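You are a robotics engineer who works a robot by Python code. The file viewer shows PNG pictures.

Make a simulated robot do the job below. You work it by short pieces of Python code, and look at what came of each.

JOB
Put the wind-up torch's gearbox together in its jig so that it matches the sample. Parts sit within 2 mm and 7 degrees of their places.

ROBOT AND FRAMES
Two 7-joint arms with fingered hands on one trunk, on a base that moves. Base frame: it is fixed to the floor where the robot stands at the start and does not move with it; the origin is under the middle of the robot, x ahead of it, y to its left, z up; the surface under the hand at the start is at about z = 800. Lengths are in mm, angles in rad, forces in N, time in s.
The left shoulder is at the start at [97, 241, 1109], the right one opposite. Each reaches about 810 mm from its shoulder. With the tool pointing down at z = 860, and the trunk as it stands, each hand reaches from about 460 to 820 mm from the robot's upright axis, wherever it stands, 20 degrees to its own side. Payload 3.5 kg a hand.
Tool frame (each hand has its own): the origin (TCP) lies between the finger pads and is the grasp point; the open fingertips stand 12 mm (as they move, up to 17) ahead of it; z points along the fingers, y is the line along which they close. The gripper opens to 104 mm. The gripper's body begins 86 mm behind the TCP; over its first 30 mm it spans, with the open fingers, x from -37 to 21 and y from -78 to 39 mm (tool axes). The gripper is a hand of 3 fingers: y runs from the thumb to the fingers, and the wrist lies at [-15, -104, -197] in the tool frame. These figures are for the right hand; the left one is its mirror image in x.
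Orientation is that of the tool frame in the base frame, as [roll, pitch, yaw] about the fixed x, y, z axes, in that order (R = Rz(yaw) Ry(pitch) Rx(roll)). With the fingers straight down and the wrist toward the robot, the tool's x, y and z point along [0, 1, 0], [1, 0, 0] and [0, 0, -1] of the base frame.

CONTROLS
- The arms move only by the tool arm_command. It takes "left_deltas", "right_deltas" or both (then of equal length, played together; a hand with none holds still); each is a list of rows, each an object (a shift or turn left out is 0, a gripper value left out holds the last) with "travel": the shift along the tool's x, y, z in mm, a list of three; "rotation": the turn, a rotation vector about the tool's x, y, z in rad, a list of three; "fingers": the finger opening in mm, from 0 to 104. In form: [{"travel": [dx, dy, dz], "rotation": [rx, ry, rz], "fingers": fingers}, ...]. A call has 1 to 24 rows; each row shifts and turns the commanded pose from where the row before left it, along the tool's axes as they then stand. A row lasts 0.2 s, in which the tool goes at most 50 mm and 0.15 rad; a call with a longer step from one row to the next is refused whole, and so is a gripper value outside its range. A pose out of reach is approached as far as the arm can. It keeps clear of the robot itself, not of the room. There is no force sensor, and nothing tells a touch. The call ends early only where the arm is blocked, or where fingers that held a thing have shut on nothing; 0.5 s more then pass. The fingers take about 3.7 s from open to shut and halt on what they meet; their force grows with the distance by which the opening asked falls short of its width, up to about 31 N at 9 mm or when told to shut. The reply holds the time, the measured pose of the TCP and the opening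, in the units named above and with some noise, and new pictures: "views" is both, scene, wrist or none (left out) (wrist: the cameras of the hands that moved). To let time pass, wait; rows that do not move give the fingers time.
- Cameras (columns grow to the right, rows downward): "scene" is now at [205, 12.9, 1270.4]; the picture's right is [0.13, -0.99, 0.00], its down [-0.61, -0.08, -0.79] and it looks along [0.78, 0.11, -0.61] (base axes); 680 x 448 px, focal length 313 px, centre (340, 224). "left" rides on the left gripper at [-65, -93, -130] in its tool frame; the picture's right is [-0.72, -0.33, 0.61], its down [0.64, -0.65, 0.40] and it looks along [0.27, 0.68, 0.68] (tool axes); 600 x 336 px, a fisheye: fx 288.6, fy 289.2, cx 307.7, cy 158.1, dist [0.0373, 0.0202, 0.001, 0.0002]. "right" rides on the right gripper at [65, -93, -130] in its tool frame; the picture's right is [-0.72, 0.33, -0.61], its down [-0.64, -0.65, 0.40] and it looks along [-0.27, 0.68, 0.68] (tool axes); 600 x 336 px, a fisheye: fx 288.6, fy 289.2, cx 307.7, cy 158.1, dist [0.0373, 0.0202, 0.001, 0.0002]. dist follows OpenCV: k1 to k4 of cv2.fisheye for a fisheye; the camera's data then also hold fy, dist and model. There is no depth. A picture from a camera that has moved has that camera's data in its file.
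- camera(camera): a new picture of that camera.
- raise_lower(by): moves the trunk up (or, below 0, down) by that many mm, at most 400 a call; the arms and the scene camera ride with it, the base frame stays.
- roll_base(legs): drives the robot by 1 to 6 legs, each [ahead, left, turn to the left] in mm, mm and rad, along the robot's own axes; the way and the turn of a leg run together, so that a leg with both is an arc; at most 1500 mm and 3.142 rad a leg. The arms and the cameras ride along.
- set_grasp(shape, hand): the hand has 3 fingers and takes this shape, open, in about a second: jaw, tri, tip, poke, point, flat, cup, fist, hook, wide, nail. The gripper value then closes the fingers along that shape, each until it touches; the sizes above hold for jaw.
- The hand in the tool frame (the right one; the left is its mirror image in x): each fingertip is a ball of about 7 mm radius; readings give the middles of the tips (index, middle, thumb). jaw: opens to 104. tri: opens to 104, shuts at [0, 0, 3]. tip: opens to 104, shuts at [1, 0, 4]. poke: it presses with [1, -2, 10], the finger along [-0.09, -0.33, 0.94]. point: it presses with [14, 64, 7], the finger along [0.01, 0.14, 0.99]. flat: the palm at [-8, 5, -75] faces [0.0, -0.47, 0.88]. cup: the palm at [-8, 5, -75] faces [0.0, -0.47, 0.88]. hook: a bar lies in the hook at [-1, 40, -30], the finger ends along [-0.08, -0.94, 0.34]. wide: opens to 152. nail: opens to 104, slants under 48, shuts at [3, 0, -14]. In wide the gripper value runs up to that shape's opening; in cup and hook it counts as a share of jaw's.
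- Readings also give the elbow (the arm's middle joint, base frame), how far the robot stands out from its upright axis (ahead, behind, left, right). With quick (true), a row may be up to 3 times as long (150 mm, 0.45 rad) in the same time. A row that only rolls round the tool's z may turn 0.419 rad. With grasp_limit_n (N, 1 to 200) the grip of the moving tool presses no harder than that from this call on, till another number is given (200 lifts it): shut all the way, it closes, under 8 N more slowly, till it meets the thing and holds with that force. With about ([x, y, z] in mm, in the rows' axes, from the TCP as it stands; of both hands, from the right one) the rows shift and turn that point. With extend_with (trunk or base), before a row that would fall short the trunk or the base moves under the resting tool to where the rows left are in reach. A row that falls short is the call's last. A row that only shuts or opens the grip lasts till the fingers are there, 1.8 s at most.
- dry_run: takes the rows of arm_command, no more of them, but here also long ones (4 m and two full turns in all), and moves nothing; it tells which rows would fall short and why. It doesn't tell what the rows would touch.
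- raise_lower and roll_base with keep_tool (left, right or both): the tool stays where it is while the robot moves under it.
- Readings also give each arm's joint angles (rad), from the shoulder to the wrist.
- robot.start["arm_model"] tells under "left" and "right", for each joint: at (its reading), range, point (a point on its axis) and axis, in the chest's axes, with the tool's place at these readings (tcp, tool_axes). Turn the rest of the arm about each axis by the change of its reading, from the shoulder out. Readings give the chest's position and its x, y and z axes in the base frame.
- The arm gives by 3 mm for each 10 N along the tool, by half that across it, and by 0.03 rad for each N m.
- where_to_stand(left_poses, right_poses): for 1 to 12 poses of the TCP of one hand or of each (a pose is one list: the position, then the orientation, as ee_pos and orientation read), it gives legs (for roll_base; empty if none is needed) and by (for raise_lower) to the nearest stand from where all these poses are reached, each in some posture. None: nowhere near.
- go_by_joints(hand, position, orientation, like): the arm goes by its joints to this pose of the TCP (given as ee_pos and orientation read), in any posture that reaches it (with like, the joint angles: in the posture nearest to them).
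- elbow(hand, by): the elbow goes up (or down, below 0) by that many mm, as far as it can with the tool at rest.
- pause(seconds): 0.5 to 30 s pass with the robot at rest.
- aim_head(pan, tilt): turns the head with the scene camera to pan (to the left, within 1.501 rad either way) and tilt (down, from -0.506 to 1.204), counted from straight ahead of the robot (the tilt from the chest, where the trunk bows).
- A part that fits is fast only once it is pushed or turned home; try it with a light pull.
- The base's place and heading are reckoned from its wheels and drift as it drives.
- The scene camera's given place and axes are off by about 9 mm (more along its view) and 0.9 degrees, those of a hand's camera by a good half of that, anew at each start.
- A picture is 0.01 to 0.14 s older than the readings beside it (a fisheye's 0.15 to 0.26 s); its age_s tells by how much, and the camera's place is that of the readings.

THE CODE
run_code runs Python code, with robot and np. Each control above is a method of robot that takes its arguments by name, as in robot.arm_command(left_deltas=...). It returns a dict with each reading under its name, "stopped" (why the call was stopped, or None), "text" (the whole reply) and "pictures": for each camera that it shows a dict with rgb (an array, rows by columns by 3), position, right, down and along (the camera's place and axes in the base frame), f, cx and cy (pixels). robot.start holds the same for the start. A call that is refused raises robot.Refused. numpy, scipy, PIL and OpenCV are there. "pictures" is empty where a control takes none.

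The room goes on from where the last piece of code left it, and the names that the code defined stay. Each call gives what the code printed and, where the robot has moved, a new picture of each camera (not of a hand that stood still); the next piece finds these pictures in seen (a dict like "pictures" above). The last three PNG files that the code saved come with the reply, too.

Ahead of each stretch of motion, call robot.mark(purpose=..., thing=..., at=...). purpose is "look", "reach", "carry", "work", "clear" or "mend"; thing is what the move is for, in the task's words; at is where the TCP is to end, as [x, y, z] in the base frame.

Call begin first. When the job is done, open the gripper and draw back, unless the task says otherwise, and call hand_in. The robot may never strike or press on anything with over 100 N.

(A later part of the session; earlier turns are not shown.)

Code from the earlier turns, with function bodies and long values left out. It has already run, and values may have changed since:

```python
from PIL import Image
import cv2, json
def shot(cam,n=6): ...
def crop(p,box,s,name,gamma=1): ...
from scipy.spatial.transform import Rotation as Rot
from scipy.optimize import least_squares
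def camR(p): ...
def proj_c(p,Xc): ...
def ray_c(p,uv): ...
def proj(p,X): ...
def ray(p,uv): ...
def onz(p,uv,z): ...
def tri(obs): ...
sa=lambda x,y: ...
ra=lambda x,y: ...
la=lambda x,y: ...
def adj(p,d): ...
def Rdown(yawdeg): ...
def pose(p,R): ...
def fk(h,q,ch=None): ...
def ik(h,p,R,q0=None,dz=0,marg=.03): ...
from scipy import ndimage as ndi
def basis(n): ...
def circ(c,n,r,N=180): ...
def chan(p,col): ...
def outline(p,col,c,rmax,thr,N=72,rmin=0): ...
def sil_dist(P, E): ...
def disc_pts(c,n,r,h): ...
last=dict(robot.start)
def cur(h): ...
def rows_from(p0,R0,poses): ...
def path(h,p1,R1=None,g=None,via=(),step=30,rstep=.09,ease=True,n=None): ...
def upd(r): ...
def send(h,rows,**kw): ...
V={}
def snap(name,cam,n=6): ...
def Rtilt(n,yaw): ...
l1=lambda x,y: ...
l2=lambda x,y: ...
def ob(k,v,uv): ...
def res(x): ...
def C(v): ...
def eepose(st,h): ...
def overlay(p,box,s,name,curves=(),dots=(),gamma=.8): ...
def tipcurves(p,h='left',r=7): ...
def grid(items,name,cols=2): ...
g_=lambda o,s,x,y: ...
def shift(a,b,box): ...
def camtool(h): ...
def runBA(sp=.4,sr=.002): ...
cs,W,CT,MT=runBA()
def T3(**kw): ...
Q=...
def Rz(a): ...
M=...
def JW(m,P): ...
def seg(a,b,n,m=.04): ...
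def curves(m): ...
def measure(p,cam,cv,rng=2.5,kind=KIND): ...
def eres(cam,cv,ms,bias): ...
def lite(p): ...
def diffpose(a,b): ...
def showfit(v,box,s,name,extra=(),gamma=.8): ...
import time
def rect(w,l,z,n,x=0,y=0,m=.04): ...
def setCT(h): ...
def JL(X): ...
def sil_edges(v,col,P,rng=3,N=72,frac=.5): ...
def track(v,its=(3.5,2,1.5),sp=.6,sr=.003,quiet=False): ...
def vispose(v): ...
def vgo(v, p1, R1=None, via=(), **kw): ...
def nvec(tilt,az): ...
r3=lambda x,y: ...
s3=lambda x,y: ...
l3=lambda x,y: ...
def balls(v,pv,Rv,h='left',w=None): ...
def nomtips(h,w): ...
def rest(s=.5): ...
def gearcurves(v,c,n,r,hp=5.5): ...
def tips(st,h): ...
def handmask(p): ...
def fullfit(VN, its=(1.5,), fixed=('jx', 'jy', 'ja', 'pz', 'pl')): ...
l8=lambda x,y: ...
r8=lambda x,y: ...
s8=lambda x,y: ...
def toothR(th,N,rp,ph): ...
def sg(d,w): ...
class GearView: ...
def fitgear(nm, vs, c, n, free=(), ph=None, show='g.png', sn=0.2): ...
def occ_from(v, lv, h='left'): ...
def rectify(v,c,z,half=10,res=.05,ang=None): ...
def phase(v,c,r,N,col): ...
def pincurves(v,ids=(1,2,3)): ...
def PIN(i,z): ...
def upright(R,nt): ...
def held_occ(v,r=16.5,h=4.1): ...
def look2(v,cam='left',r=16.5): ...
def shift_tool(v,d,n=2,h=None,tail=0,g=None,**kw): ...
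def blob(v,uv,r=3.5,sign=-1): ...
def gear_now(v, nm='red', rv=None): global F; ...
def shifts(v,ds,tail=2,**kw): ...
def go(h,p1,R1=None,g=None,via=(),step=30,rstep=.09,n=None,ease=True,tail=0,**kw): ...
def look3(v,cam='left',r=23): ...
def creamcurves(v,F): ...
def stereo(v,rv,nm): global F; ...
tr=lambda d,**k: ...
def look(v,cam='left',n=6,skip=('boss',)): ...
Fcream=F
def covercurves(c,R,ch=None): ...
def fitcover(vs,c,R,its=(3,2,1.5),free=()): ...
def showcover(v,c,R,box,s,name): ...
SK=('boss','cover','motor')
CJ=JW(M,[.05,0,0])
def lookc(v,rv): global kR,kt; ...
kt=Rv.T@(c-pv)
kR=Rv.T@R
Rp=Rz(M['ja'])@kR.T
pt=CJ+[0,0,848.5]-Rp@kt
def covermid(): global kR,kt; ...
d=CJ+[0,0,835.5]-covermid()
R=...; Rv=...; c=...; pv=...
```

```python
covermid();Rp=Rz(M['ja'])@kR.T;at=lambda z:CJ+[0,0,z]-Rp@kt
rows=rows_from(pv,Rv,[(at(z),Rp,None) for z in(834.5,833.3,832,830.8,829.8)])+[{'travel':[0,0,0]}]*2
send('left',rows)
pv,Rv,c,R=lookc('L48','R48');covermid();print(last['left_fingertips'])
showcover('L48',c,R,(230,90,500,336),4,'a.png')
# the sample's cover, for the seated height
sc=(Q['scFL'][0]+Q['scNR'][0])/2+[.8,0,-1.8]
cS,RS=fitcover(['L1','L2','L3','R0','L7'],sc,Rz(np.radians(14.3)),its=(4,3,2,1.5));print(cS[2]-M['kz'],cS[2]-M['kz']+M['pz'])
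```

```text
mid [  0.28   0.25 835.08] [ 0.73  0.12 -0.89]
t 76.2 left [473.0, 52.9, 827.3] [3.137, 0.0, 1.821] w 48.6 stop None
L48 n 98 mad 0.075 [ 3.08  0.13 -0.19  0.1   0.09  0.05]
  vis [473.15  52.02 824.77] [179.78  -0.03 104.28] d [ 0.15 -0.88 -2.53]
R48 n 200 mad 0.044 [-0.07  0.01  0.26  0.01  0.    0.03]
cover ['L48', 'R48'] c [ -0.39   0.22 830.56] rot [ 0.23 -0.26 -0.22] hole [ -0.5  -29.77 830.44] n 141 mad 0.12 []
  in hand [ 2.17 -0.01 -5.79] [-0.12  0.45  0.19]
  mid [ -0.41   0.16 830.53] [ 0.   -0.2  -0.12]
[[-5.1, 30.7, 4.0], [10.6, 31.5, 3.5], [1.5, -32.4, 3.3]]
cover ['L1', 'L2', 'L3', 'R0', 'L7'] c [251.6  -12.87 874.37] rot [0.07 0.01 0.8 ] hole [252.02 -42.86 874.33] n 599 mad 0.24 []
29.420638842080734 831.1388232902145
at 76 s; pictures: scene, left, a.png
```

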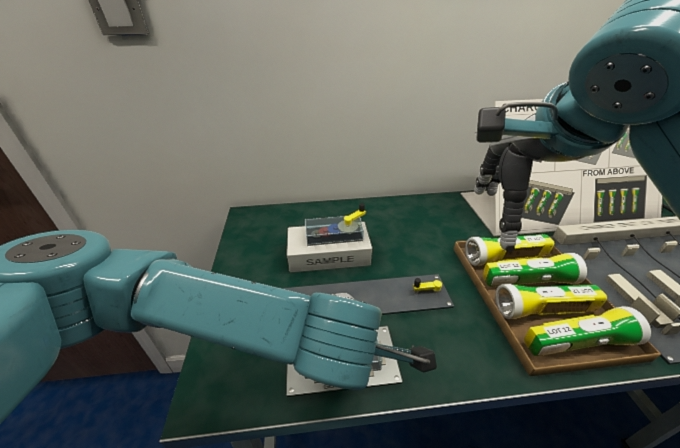

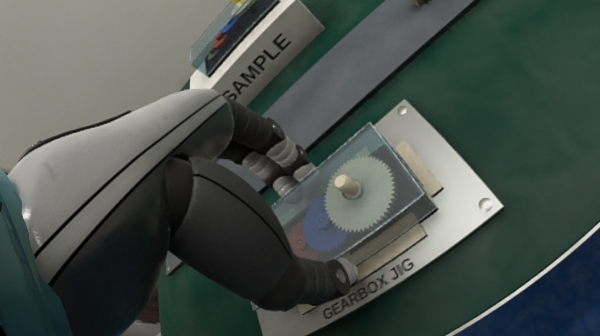

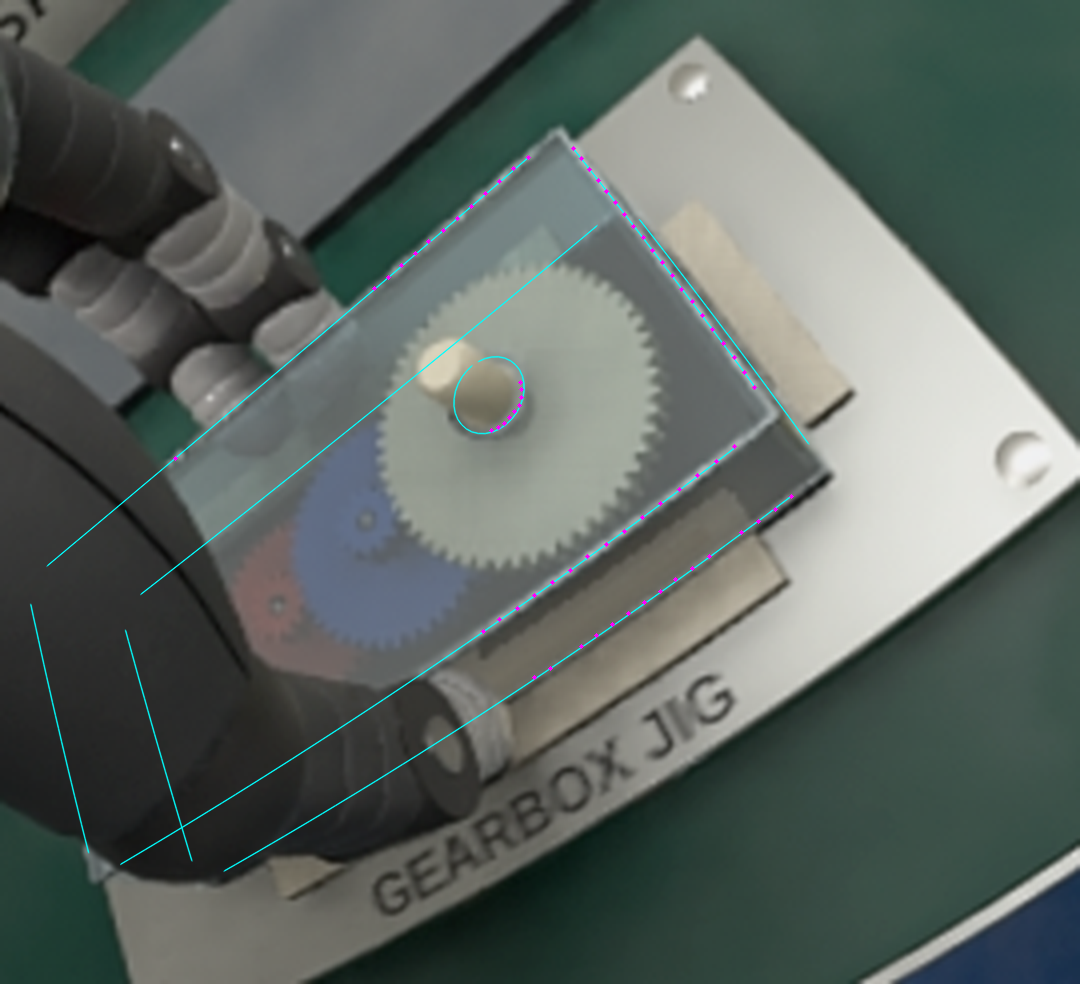

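```python
robot.mark(purpose='work',thing='clear cover',at=[float(v) for v in pv+[0,0,-1]])
shifts('L48',[[.2,0,-1.2],[0,0,-1.2],[0,0,-1.2]],tail=2)
pv,Rv,c,R=lookc('L49','R49');print(last['left_fingertips'])
showcover('L49',c,R,(230,90,500,336),4,'a.png')
```

```text
t 77.3 left [474.3, 52.7, 829.0] [3.135, 0.002, 1.821] w 48.3 stop None
L49 n 100 mad 0.076 [ 3.59 -0.32  1.28  0.15 -0.06  0.09]
  vis [473.49  51.81 824.14] [179.66   0.03 104.3 ] d [-0.81 -0.89 -4.86]
R49 n 201 mad 0.046 [-0.19  0.5   0.43 -0.07 -0.05  0.01]
cover ['L49', 'R49'] c [ -0.32   0.09 830.6 ] rot [ 0.22 -0.28 -0.25] hole [ -0.45 -29.9  830.49] n 146 mad 0.11 []
  in hand [ 2.31 -0.2  -6.47] [0.04 0.27 0.14]
[[-5.1, 30.7, 4.0], [11.5, 30.6, 3.0], [1.5, -32.4, 3.3]]
at 77 s; pictures: scene, a.png
```

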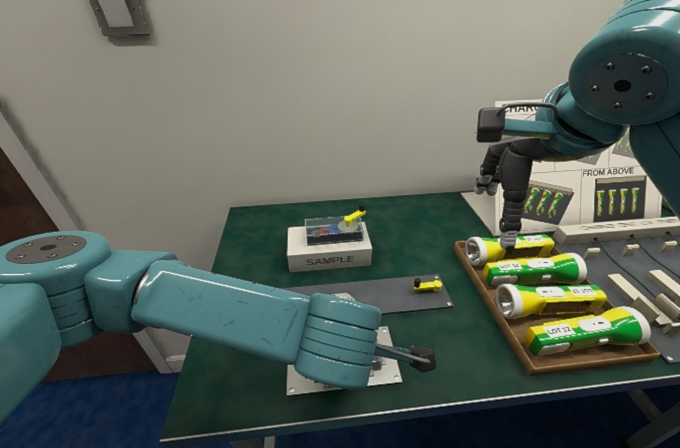

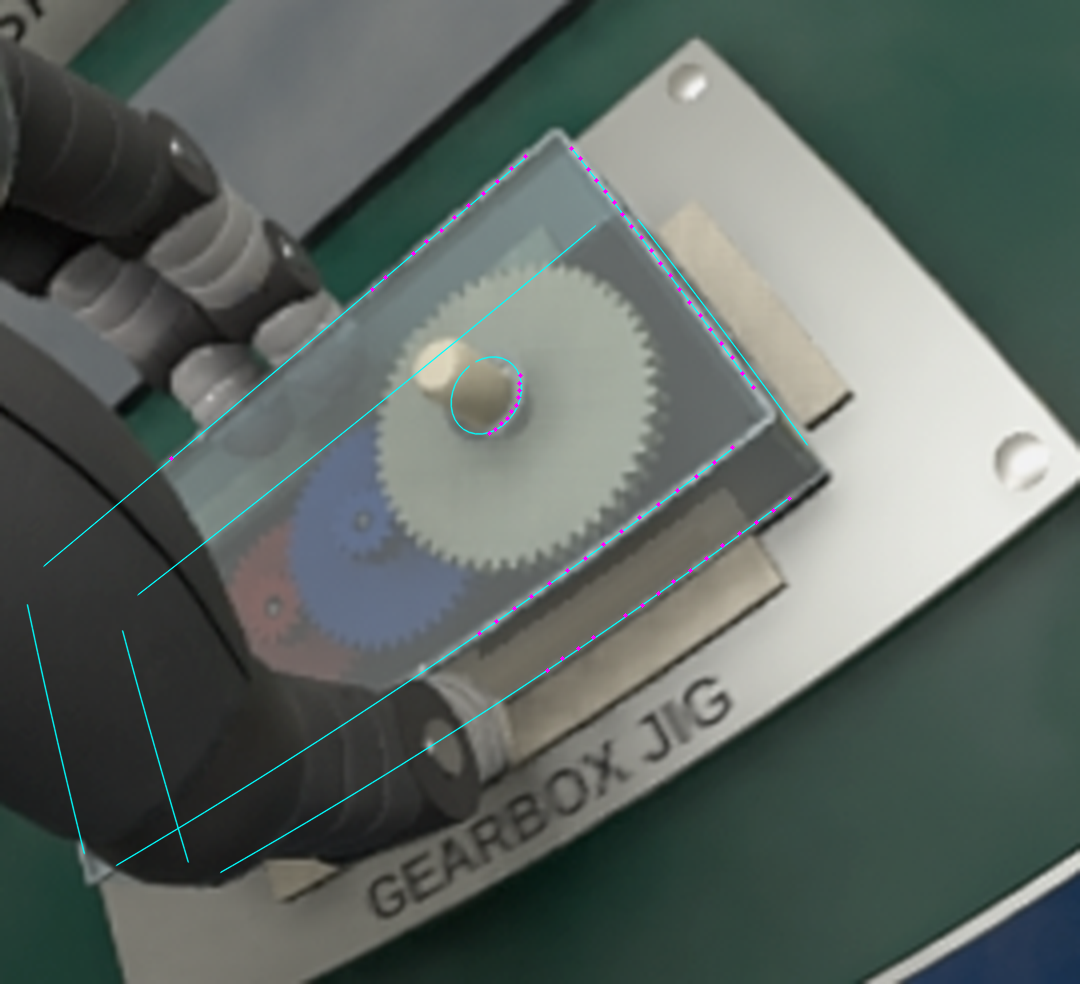

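```python
shifts('L49',[[0,0,2],[0,0,2],[0,0,1.9]],tail=2)
pv,Rv,c,R=lookc('L50','R50');print(last['left_fingertips'])
grid([(V[v],(370,170,470,260),6,.7) for v in('L49','L50')]+[(V[v],(20,200,100,290),7,.7) for v in('R49','R50')],'a.png')
```

```text
t 78.4 left [473.4, 52.8, 829.4] [3.139, 0.0, 1.82] w 47.5 stop None
L50 n 99 mad 0.082 [ 3.37 -0.6  -0.11  0.09  0.18  0.12]
  vis [473.54  51.99 825.56] [179.87  -0.1  104.19] d [ 0.14 -0.81 -3.84]
R50 n 200 mad 0.046 [ 0.94  0.58 -0.24 -0.11  0.01 -0.02]
cover ['L50', 'R50'] c [ -0.06  -0.45 830.77] rot [ 0.19 -0.12  0.2 ] hole [  0.04 -30.44 830.67] n 140 mad 0.11 []
  in hand [ 1.64 -0.07 -5.21] [-0.01  0.12 -0.42]
[[-5.7, 31.3, 4.4], [10.8, 31.9, 4.1], [-0.2, -32.4, 3.0]]
at 78 s; pictures: scene, a.png
```

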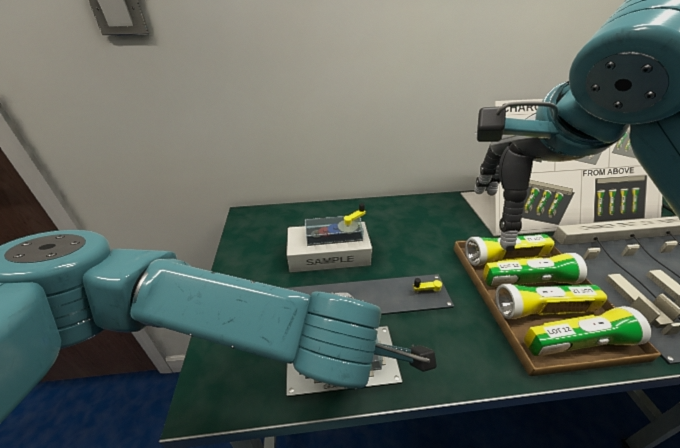

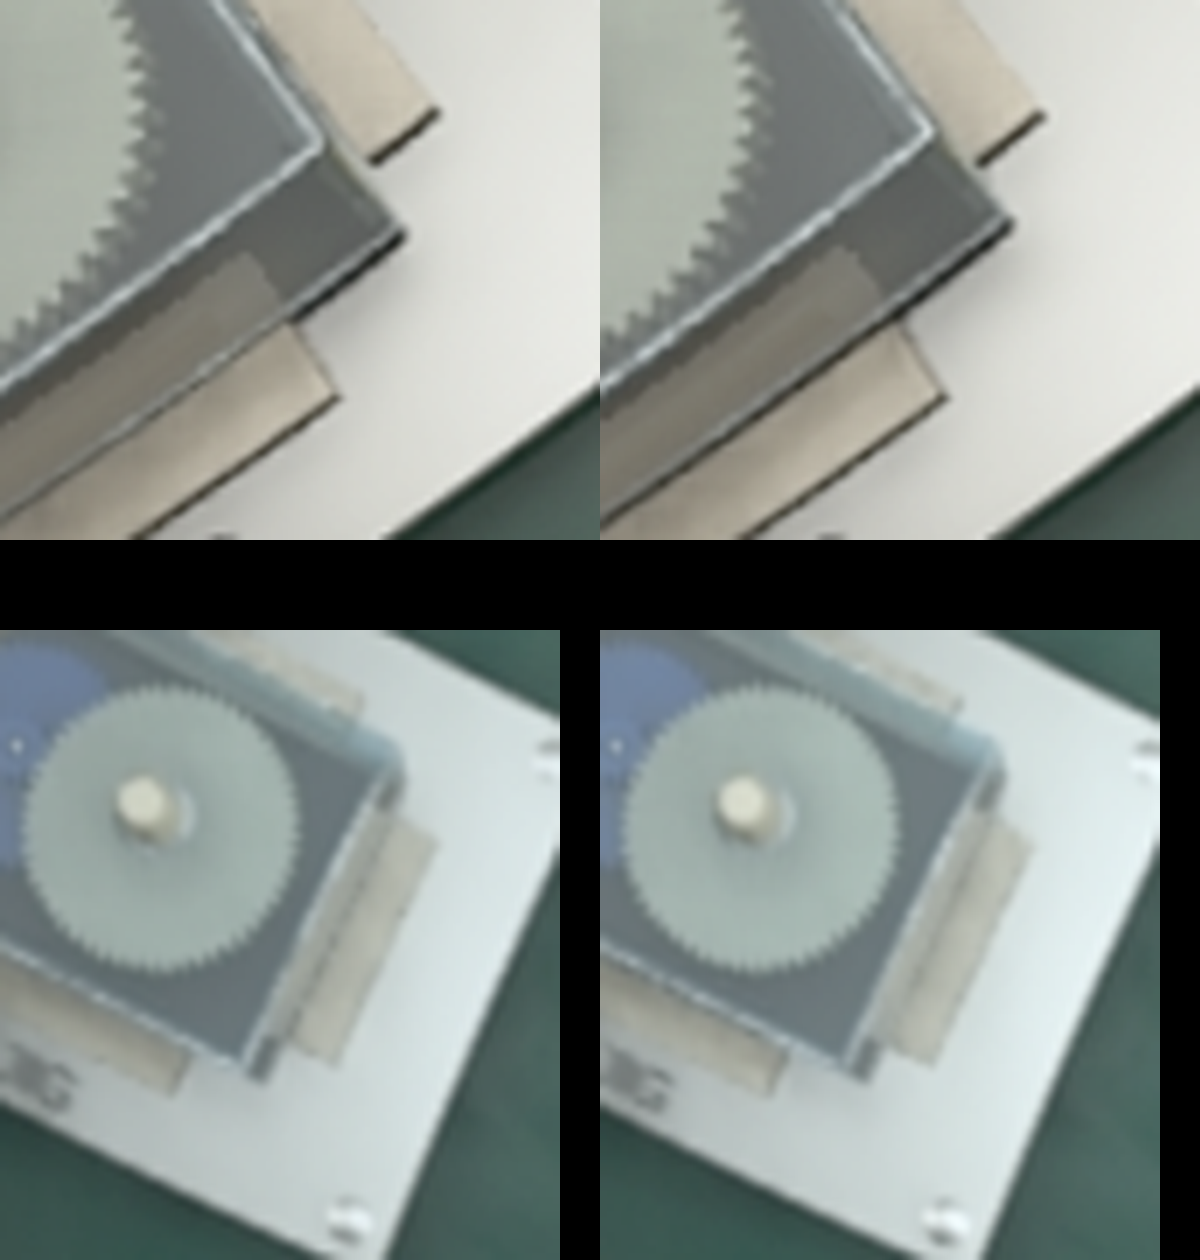

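```python
shifts('L50',[[0,.2,.8],[0,0,.8]],tail=2)
pv,Rv,c,R=lookc('L51','R51');print(last['left_fingertips'])
grid([(V[v],(400,180,460,240),10,.7) for v in('L49','L50','L51')]+[(V[v],(300,160,360,220),10,.7) for v in('L49','L50','L51')],'a.png',3)
```

```text
t 79.3 left [473.3, 54.4, 830.3] [3.139, 0.0, 1.82] w 47.3 stop None
L51 n 98 mad 0.077 [ 4.29  0.89 -1.02  0.16 -0.09  0.09]
  vis [473.2   52.69 826.76] [179.84  -0.03 104.18] d [-0.1  -1.71 -3.54]
R51 n 199 mad 0.046 [ 1.19  0.49 -0.51 -0.1  -0.   -0.01]
cover ['L51', 'R51'] c [ -0.05   0.1  831.73] rot [ 0.38 -0.2   0.42] hole [  0.17 -29.89 831.53] n 152 mad 0.13 []
  in hand [ 1.42  0.1  -4.97] [-0.06  0.38 -0.64]
[[-5.7, 31.3, 4.4], [10.8, 31.9, 4.1], [-0.2, -32.4, 3.0]]
at 79 s; pictures: scene, a.png
```

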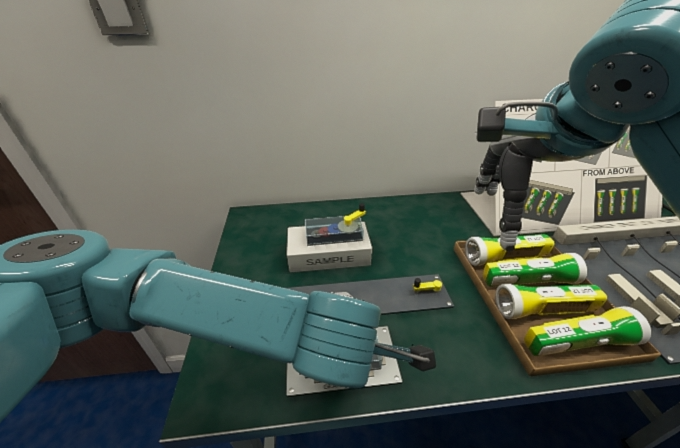

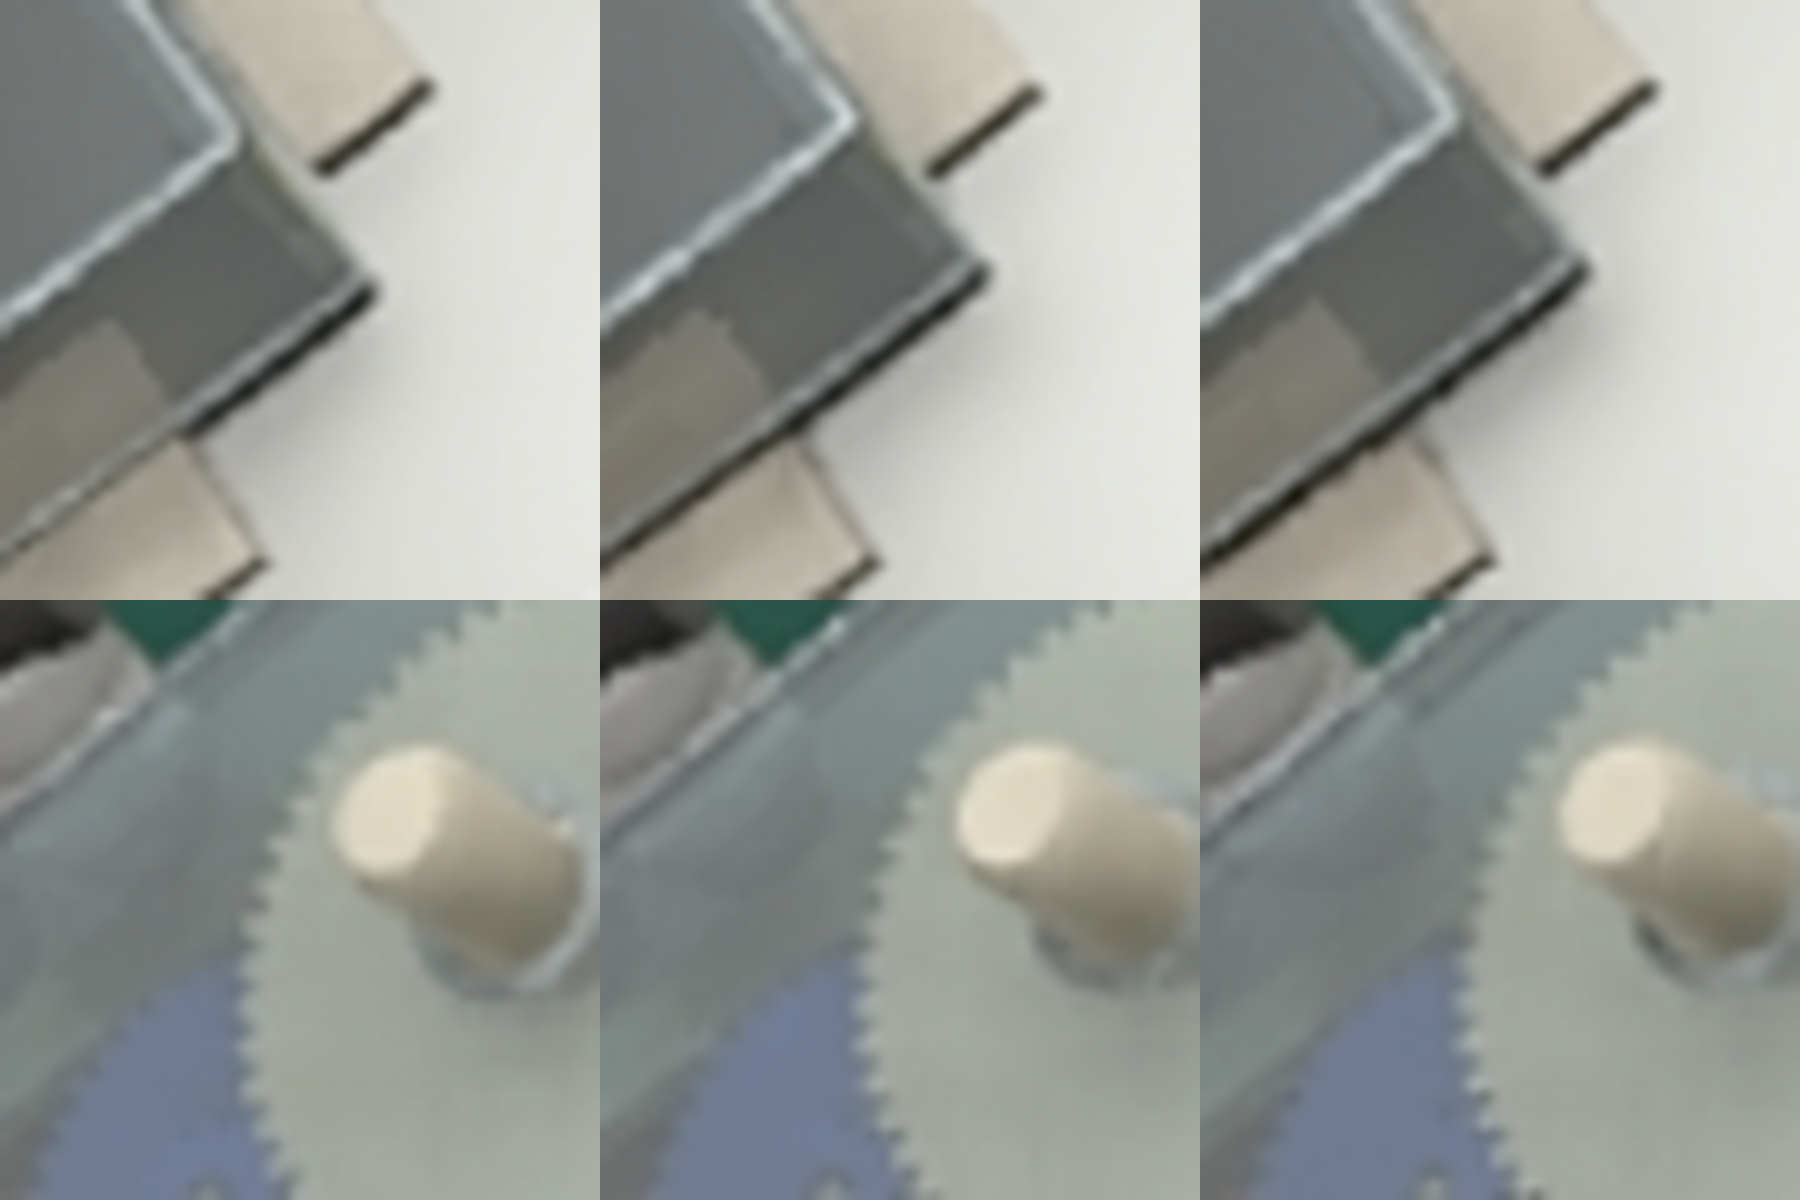

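```python
for i in(48,49,50,51):
    v,rv='L%d'%i,'R%d'%i
    for w in(v,rv): V[w]['occ']=[proj(cs[w],np.r_[circ(PIN(3,830),[0,0,1],8,24),circ(PIN(3,845),[0,0,1],6,24),circ(PIN(3,824),[0,0,1],6,24)])]
    Fq=fitgear('cream',[v,rv],Fcream['c'],[0,0,1],ph=Fcream['ph'],show=None,sn=.01);print(i,JL(Fq['c']))
    for w in(v,rv): V[w]['occ']=[]
    # darkness across the base's near edge, beyond the stop
    zs=np.arange(797,813,.1);P=np.array([[JW(M,[-28,y,z]) for z in zs] for y in np.arange(-56,-44,1.)]);q=proj(cs[v],P.reshape(-1,3))
    w=ndi.map_coordinates(chan(V[v],'lum'),q.T[::-1],order=3).reshape(P.shape[:2]).mean(0);j=w.argmin();e=zs[np.where(w[:j]>(w[:20].mean()+w[j])/2)[0][-1]]
    print('   base lower edge',e,'cover lower line',zs[j+w[j:j+45].argmax()])
```

```text
cream ['L48', 'R48'] c [479.57  25.1  824.75] tilt [ 0.02 -0.01] ph [2.4 0. ] {} rms 3.82
48 [ -0.76 -29.62 824.75]
   base lower edge 803.2000000000014 cover lower line 808.1000000000025
cream ['L49', 'R49'] c [479.8   25.13 824.53] tilt [-0.14 -0.16] ph [2.39 0.  ] {} rms 3.71
49 [ -0.52 -29.65 824.53]
   base lower edge 803.2000000000014 cover lower line 808.1000000000025
cream ['L50', 'R50'] c [480.12  24.5  825.21] tilt [0.16 0.09] ph [2.79 0.  ] {} rms 3.90
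50 [ -0.37 -30.34 825.21]
   base lower edge 805.2000000000019 cover lower line 810.200000000003
cream ['L51', 'R51'] c [480.05  25.09 826.22] tilt [ 0.04 -0.12] ph [2.99 0.  ] {} rms 3.85
51 [ -0.29 -29.75 826.22]
   base lower edge 806.000000000002 cover lower line 811.3000000000033
at 79 s; pictures: none, as the robot has not moved
```

```python
shifts('L51',[[0,0,-1.7],[0,0,-1.7]],tail=1)
pv,Rv,c,R=lookc('L52','R52')
print('tray',onz(cs['S0'],[[455,243],[527,374]],822),'torch',onz(cs['S0'],[[470,250],[500,300]],835))
for y in(186,192,196,200): print(y,ik('right',np.array([629,-88,821.]),Rdown(y)),ik('right',np.array([495,12,846.]),Rdown(y-143)))
p0,R0_=cur('right')
print(robot.dry_run(right_deltas=rows_from(p0,R0_,[(np.array([629,-88,870.]),Rdown(195),68),(np.array([629,-88,818.]),Rdown(195),68),(np.array([629,-88,870.]),Rdown(195),68)]))['text'])
def camat(h,p,R):
    q=dict(CT[h]);q['position']=np.array(p)+R@CT[h]['position'];q['right'],q['down'],q['along']=(R@camR(CT[h])).T;return q
for p,y in(([600,260,930],40),([580,260,940],55),([560,280,950],50),([600,250,920],60),([520,290,980],70)):
    q=camat('left',p,Rdown(y));print(p,y,q['position'],proj(q,[PIN(3,845),[511,0,860],[634,-107,820]]).ravel(),ik('left',np.array(p,float),Rdown(y))[0])
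```

```text
t 80.0 left [473.6, 53.8, 828.9] [3.139, 0.0, 1.82] w 47.3 stop None
L52 n 100 mad 0.057 [ 2.85 -0.69 -0.27  0.24  0.06 -0.01]
  vis [473.46  52.56 825.2 ] [179.75   0.06 104.17] d [-0.14 -1.24 -3.7 ]
R52 n 200 mad 0.044 [ 1.17  0.48 -0.26 -0.1  -0.01 -0.01]
cover ['L52', 'R52'] c [  0.08  -0.03 830.52] rot [ 0.01 -0.09  0.44] hole [  0.31 -30.01 830.52] n 149 mad 0.13 []
  in hand [ 1.47  0.02 -5.33] [ 0.13  0.1  -0.68]
tray [[ 754.34 -157.88  822.  ]
 [ 471.86 -217.23  822.  ]] torch [[ 720.04 -180.    835.  ]
 [ 594.41 -207.14  835.  ]]
186 (np.float64(0.02267760019949288), array([ 1.38,  0.11, -0.67,  0.66,  1.29, -1.55, -1.35])) (np.float64(0.0016165317884484515), array([ 1.66, -0.04, -1.65,  1.56,  1.  , -1.98,  2.35]))
192 (np.float64(0.02718572863323061), array([ 1.46,  0.05, -0.69,  0.46,  1.31, -1.58, -1.52])) (np.float64(0.0015924777898791973), array([ 1.62, -0.01, -1.61,  1.62,  0.91, -1.98,  2.25]))
196 (np.float64(1.2589532380634711), array([ 1.58, -0.02, -0.97,  0.2 ,  1.58, -1.55, -1.7 ])) (np.float64(0.0015677362531388633), array([ 1.59,  0.02, -1.58,  1.65,  0.85, -1.98,  2.17]))
200 (np.float64(5.807031179204451), array([ 1.59, -0.02, -1.06,  0.2 ,  1.67, -1.56, -1.76])) (np.float64(0.0015312988130106332), array([ 1.55,  0.04, -1.55,  1.69,  0.79, -1.98,  2.09]))
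every row is in reach
right fingertips at the last pose, as now bent (base frame): [[607.0, -33.0, 867.0], [623.0, -28.0, 866.0], [643.0, -145.0, 868.0]]
[600, 260, 930] 40 [ 498.45  283.44 1057.9 ] [509.58   2.8  474.04 -15.92 391.45 -10.68] 0.0011641538288614287
[580, 260, 940] 55 [ 475.84  256.35 1067.9 ] [555.55  26.05 523.26  -3.05 441.72 -22.05] 0.000710802697525229
[560, 280, 950] 50 [ 455.92  285.45 1077.9 ] [514.75  15.45 484.5   -7.07 413.68 -16.46] 0.0007443891573565642
[600, 250, 920] 60 [ 496.55  237.29 1047.9 ] [602.06  28.16 566.98  -8.64 471.51 -35.3 ] 0.0009488033399554299
[520, 290, 980] 70 [ 420.33  259.52 1107.9 ] [562.74  47.15 541.44  14.97 483.17 -22.94] 0.0003265941632468994
at 80 s; pictures: scene
```

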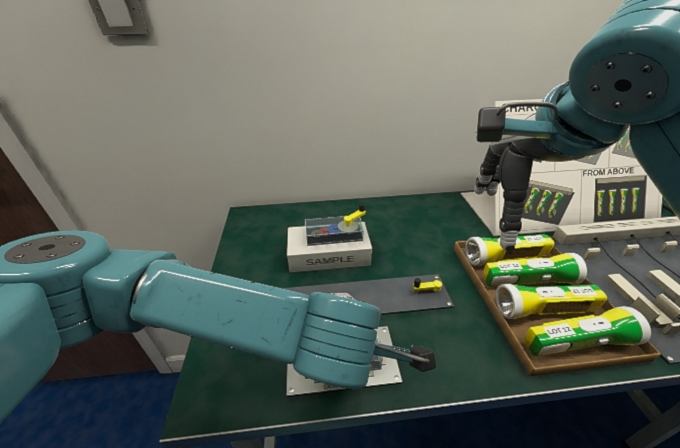

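```python
park=np.array([570,255,955.])
robot.mark(purpose='clear',thing='clear cover',at=[float(v) for v in park])
p0,R0_=cur('left');up=p0+[0,0,22]
rows=[{'fingers':68}]+rows_from(p0,R0_,[(p0+[0,0,8],R0_,None),(up,R0_,None)])
last['left_ee_pos']=list(up)
rows+=path('left',park,Rdown(55),None,via=[up+[0,0,55],up+[30,130,95]],step=24,ease=False)
send('left',rows)
pv,Rv=look('L53',skip=SK);look('R53','right',skip=SK);look('S53','scene',skip=SK)
cK,RK=fitcover(['L53','R53','S53'],c,R)
crop(V['S53'],(280,195,460,400),5.5,'a.png',.8);crop(V['R53'],(0,160,130,310),7,'b.png',.8);crop(V['L53'],(450,0,600,150),7,'c.png',.8)
```

```text
t 84.1 left [570.3, 254.8, 953.8] [-3.14, 0.003, 0.96] w 68.7 stop None
L53 n 220 mad 0.094 [ 4.38 -0.21  2.17 -0.1   0.02 -0.64]
  vis [570.5  253.63 949.06] [-179.96    0.69   55.47] d [ 0.2  -1.17 -4.74]
R53 n 220 mad 0.051 [ 0.73  0.76 -0.72 -0.05  0.06  0.01]
  vis [ 559.73 -131.82 1042.35] [179.96   0.04  89.98] d [-2.57 -0.52  0.75]
S53 n 323 mad 0.104 [ 0.18  0.16  0.17  0.01 -0.02 -0.01]
cover ['L53', 'R53', 'S53'] c [  0.1    0.06 831.06] rot [-0.31 -0.81  0.28] hole [  0.25 -29.93 831.22] n 386 mad 0.23 []
at 84 s; pictures: scene, left, a.png, b.png, c.png
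```

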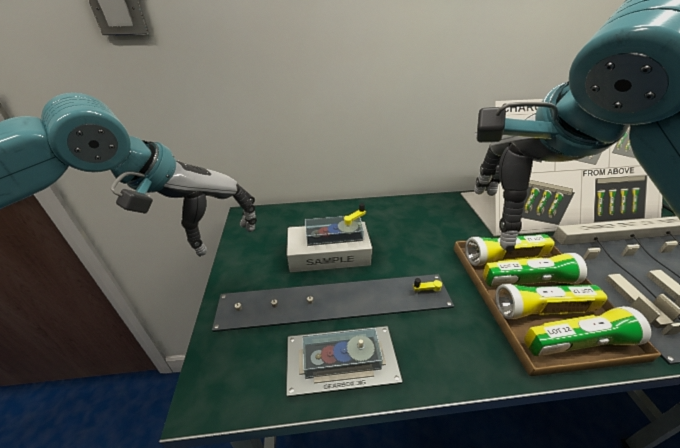

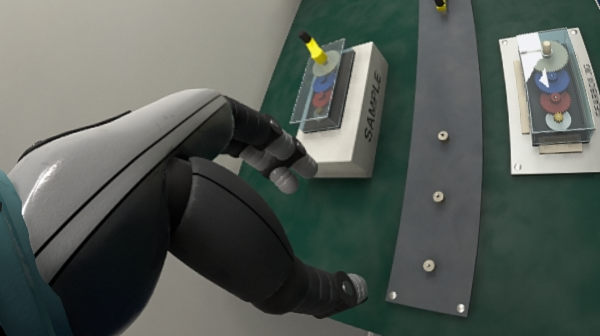

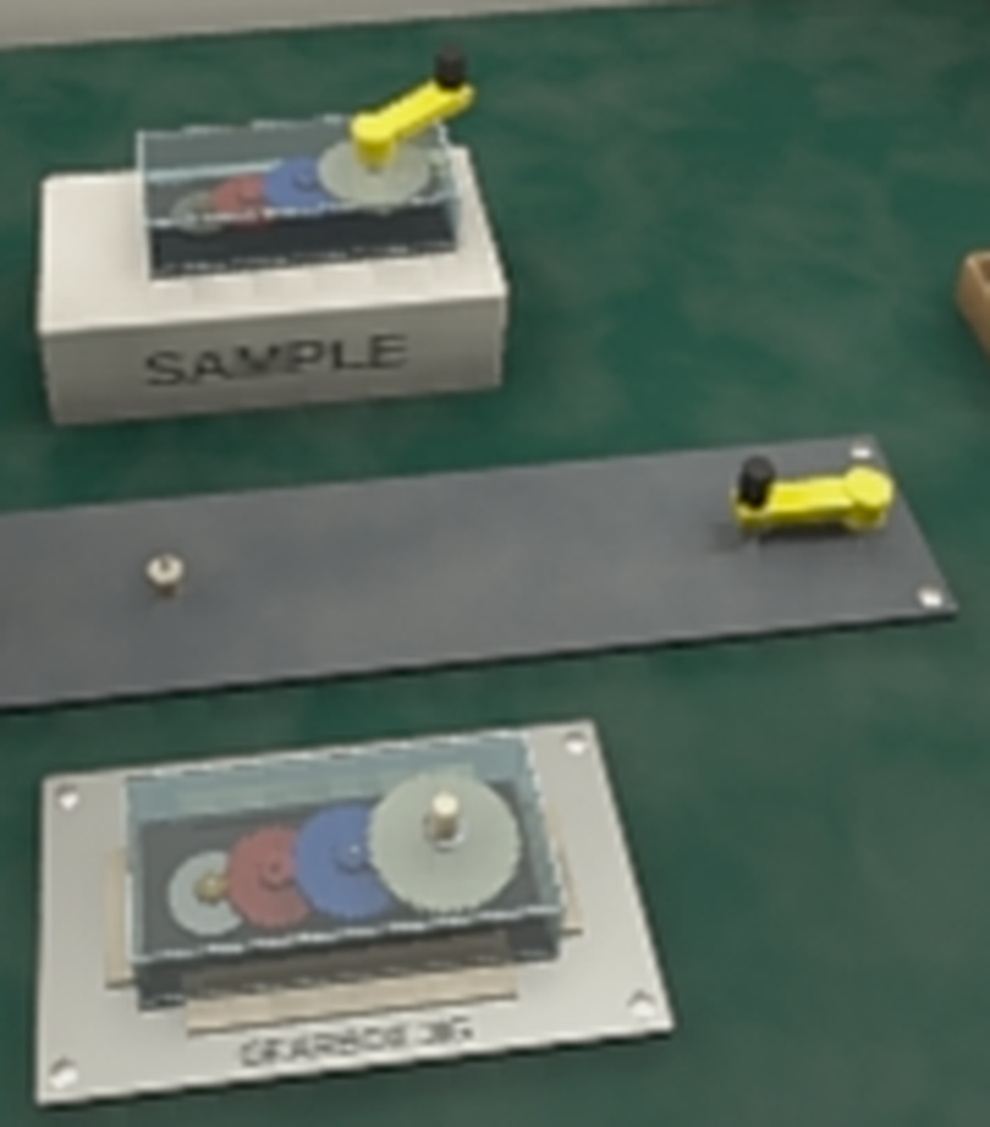

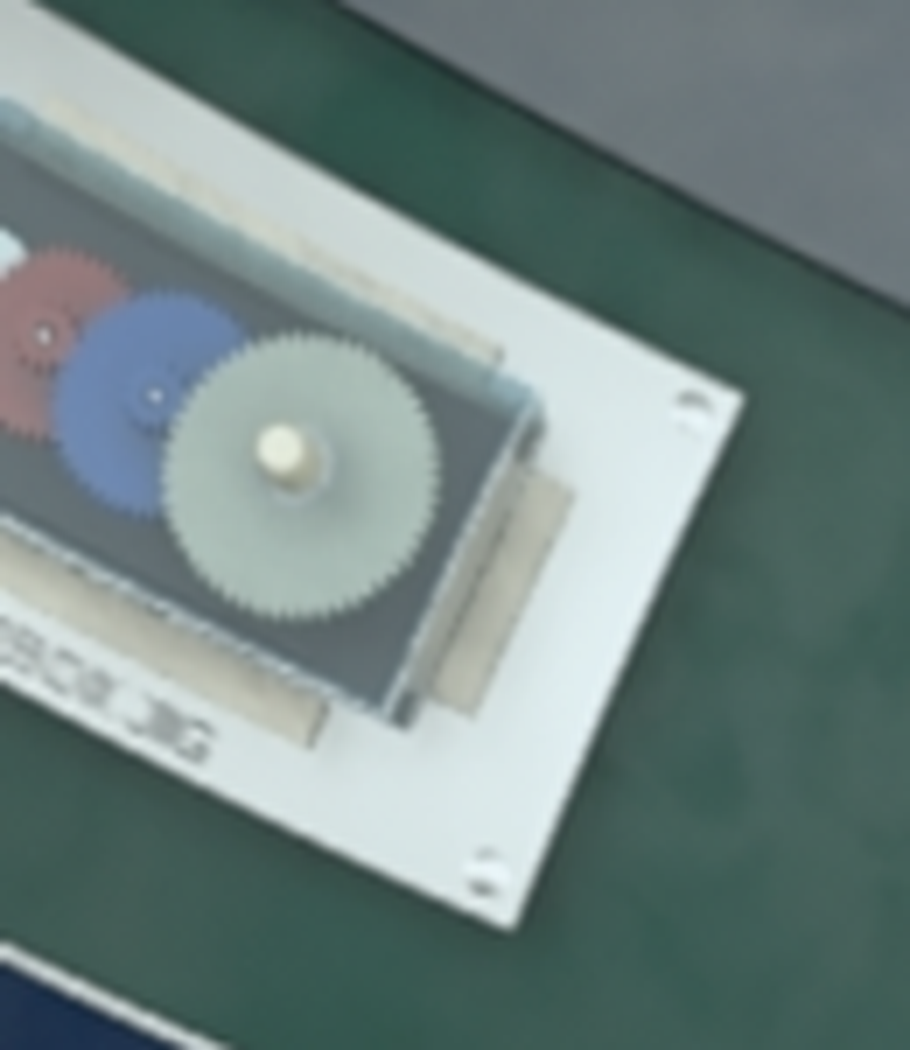

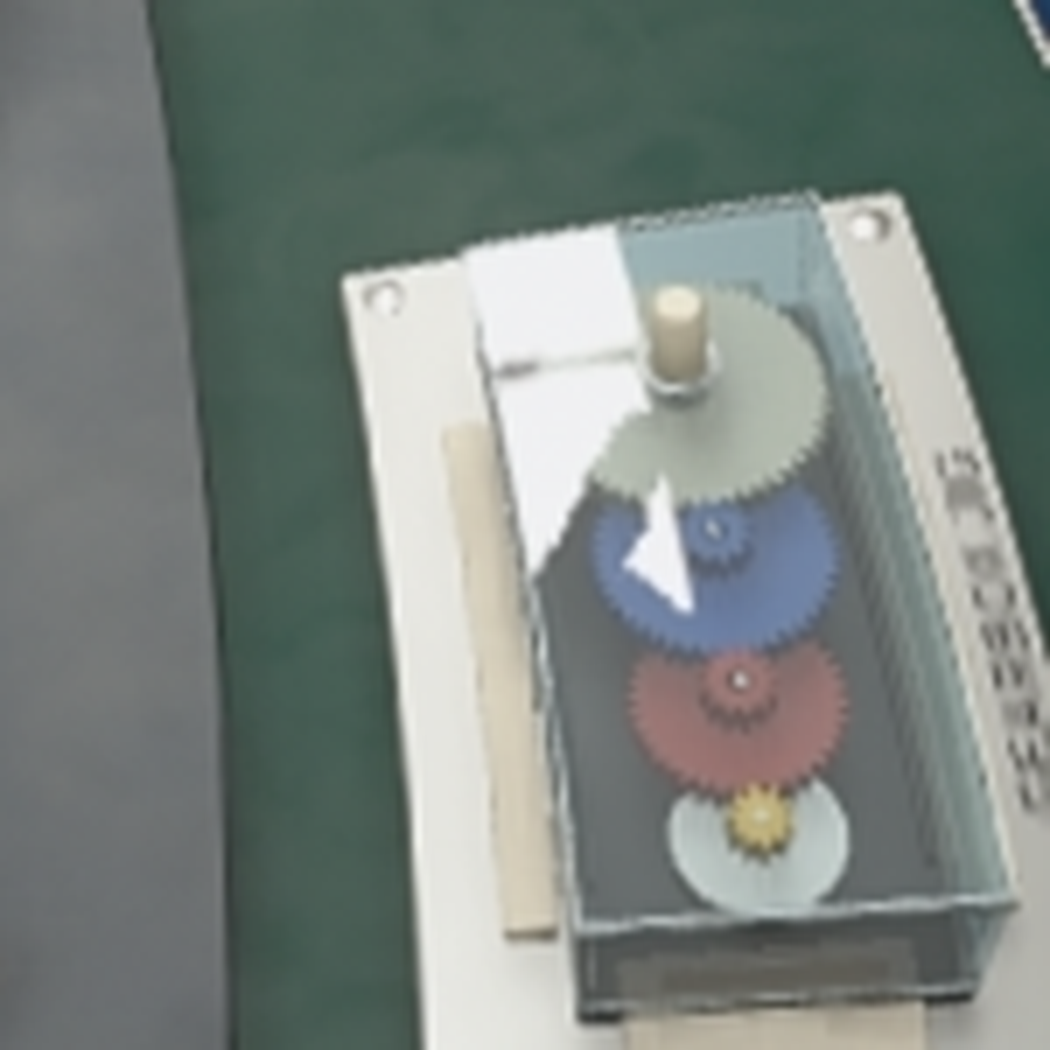

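```python
SK=('boss','cover','motor','base')
for v in('L53','R53','S53'): V[v]['skip']=list(SK);track(v,sp=2 if v[0]=='L' else .6,its=(6,4,3,2,1.5))
KD=dict(rh=8.,hh=15.,aw=6.,a0=.6,a1=7.,al=46.,kx=40.3,kr=5.5,kh=14.)
class CrankView:
    def __init__(s,v,c,R,ss=4):
        s.v=v;p=V[v];s.cam=cs[v];s.ss=ss;k=KD;z=[0,0,1]
        parts=[np.r_[circ([0,0,0],z,k['rh'],24),circ([0,0,-k['hh']],z,k['rh'],24)],np.array([[x,y,-w] for x in(0,k['al']) for y in(-k['aw'],k['aw']) for w in(k['a0'],k['a1'])]),np.r_[circ([k['kx'],0,0],z,k['kr'],24),circ([k['kx'],0,k['kh']],z,k['kr'],24)]]
        qs=[proj(s.cam,P@R.T+c) for P in parts];q=np.concatenate(qs);H,Wd=p['rgb'].shape[:2]
        x0,y0=np.maximum(np.floor(q.min(0)-6).astype(int),0);x1,y1=np.minimum(np.ceil(q.max(0)+7).astype(int),[Wd,H])
        X,Y=np.meshgrid(x0-.5+(np.arange((x1-x0)*ss)+.5)/ss,y0-.5+(np.arange((y1-y0)*ss)+.5)/ss);s.sh=X.shape;s.D=ray(s.cam,np.c_[X.ravel(),Y.ravel()]).astype(np.float32)
        X,Y=np.meshgrid(np.arange(x0,x1),np.arange(y0,y1));sd=np.min([sil_dist(q,np.c_[X.ravel(),Y.ravel()]) for q in qs],0).reshape(X.shape)
        mk=(p['mask'] if 'mask' in p else handmask(p))[y0:y1,x0:x1]>0;s.ok=(sd<3.5)&~mk;a=p['rgbf'][y0:y1,x0:x1];s.img=a
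        ring=((sd>2)&~mk).astype(float);s.bg=np.stack([ndi.gaussian_filter(a[...,i]*ring,1.5,truncate=12)/np.maximum(ndi.gaussian_filter(ring,1.5,truncate=12),1e-30) for i in range(3)],-1)
    def res(s,k,c,R,show=False):
        o=(R.T@(s.cam['position']-c)).astype(np.float32);D=(R.T.astype(np.float32)@s.D.T)
        def slab(i,a,b): t1=(a-o[i])/D[i];t2=(b-o[i])/D[i];return np.minimum(t1,t2),np.maximum(t1,t2)
        def cyl(x,r,z0,z1):
            A=D[0]**2+D[1]**2;B=((o[0]-x)*D[0]+o[1]*D[1])/A;pp=((o[0]-x)*D[1]-o[1]*D[0]);dd=(r*r-pp*pp/A)/A;q=np.sqrt(np.maximum(dd,0));a,b=slab(2,z0,z1);t=np.maximum(-B-q,a)
            return np.where((dd>0)&(t<np.minimum(-B+q,b)),t,1e6),a>-B-q,pp/np.sqrt(A)/r
        t1,top1,w1=cyl(0,k['rh'],-k['hh'],0);t3,top3,w3=cyl(k['kx'],k['kr'],-k['a0'],k['kh'])
        ax,bx=slab(0,0,k['al']);ay,by=slab(1,-k['aw'],k['aw']);az,bz=slab(2,-k['a1'],-k['a0']);t2=np.maximum(np.maximum(ax,ay),az);t2=np.where(t2<np.minimum(np.minimum(bx,by),bz),t2,1e6)
        t=np.minimum(np.minimum(t1,t2),t3);hit=t<1e5;h1=hit&(t==t1);h2=hit&(t==t2)&~h1;h3=hit&~h1&~h2;s1=h1&~top1
        L=np.array([h1&top1,s1,s1*w1,s1*w1*w1,h2&(t2==az),h2&(t2==ay),h2&(t2==ax),h3&top3,h3&~top3,~hit],np.float32).reshape(10,s.sh[0]//s.ss,s.ss,s.sh[1]//s.ss,s.ss).mean((2,4)).astype(float)
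        out=[];ims=[];b0={'left':.55,'right':.75,'scene':.5}[V[s.v]['cam']]
        for wv,bl,wt in(([.3,.59,.11],b0,1),([-.17,-.33,.5],1.1,.8)):
            Lb=ndi.gaussian_filter(L,(0,bl,bl));y=s.img@wv;bg=s.bg@wv;A=Lb[:-1];tt=y-Lb[-1]*bg;Ao=A[:,s.ok]
            kk=np.linalg.solve(Ao@Ao.T+1e-2*np.eye(len(A)),Ao@tt[s.ok]);m=np.tensordot(kk,A,1);out.append(wt*(m-tt)[s.ok]);ims.append(np.c_[y,(m+Lb[-1]*bg)*s.ok])
        return ims[0] if show else np.concatenate(out)
def fitcrank(vs,c,R,free=(),show=None,sn=.1,sp=20,outer=2):
    c=np.array(c,float);x=np.r_[np.zeros(6),[KD[k] for k in free]];x0=x.copy();st=np.r_[[.12]*3,.008,.004,.004,[.12]*len(free)]
    unp=lambda x:({**KD,**dict(zip(free,x[6:]))},c+x[:3],R@Rot.from_rotvec(x[3:6]).as_matrix())
    for it in range(outer):
        gv=[CrankView(v,*unp(x)[1:]) for v in vs]
        def f(x): return np.concatenate([w.res(*unp(x))/6 for w in gv]+[x[3:5]/sn,x[:3]/sp,(x[6:]-x0[6:])/2])
        jac=lambda x:np.array([(f(x+d)-f(x-d))/(2*d.max()) for d in np.diag(st)]).T
        s=least_squares(f,x,jac=jac,x_scale=st*5,loss='soft_l1',max_nfev=9);x=s.x;KD.update(unp(x)[0])
    k,c2,R2=unp(x);print('crank',vs,c2,np.degrees(Rot.from_matrix(R2).as_euler('xyz')),'rms %.1f'%(6*np.std(s.fun)),{a:round(float(k[a]),2) for a in free})
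    if show:
        ims=[w.res(*unp(x),show=True) for w in gv[:3]];ims=[cv2.resize(i,(900,int(900*i.shape[0]/i.shape[1])),interpolation=cv2.INTER_CUBIC) for i in ims]
        Image.fromarray(np.clip(np.concatenate(ims),0,255).astype(np.uint8)).save(show)
    return c2,R2
t0=time.time()
kc,kRr=fitcrank(['L42','L34','L3','R0','S0'],W['crankhub'],Rz(np.radians(104.2)),free=tuple(KD),show='a.png');print(time.time()-t0)
sc_,sR_=fitcrank(['L2','L53','R0','L13','S0'],W['shub'],Rz(np.radians(-39)),show='b.png',sn=.003);print(sc_[2]-cS[2],np.degrees(Rot.from_matrix(RS).as_euler('xyz')))
```

```text
L53 n 215 mad 0.102 [ 4.35 -0.22  2.18 -0.1   0.03 -0.64]
R53 n 217 mad 0.052 [ 0.9   0.49 -0.6  -0.08  0.03 -0.02]
S53 n 278 mad 0.095 [-0.19 -0.12  0.16 -0.01  0.01 -0.01]
crank ['L42', 'L34', 'L3', 'R0', 'S0'] [ 633.72 -107.99  820.59] [  0.18  -0.6  104.03] rms 7.9 {'rh': 7.89, 'hh': 12.23, 'aw': 5.99, 'a0': 1.57, 'a1': 8.15, 'al': 45.78, 'kx': 40.45, 'kr': 5.82, 'kh': 14.44}
17.21904182434082
crank ['L2', 'L53', 'R0', 'L13', 'S0'] [727.95  74.67 889.01] [  0.37  -1.36 -40.16] rms 7.3 {}
14.642150825639192 [ 0.07  0.01 15.04]
at 84 s; pictures: a.png, b.png
```

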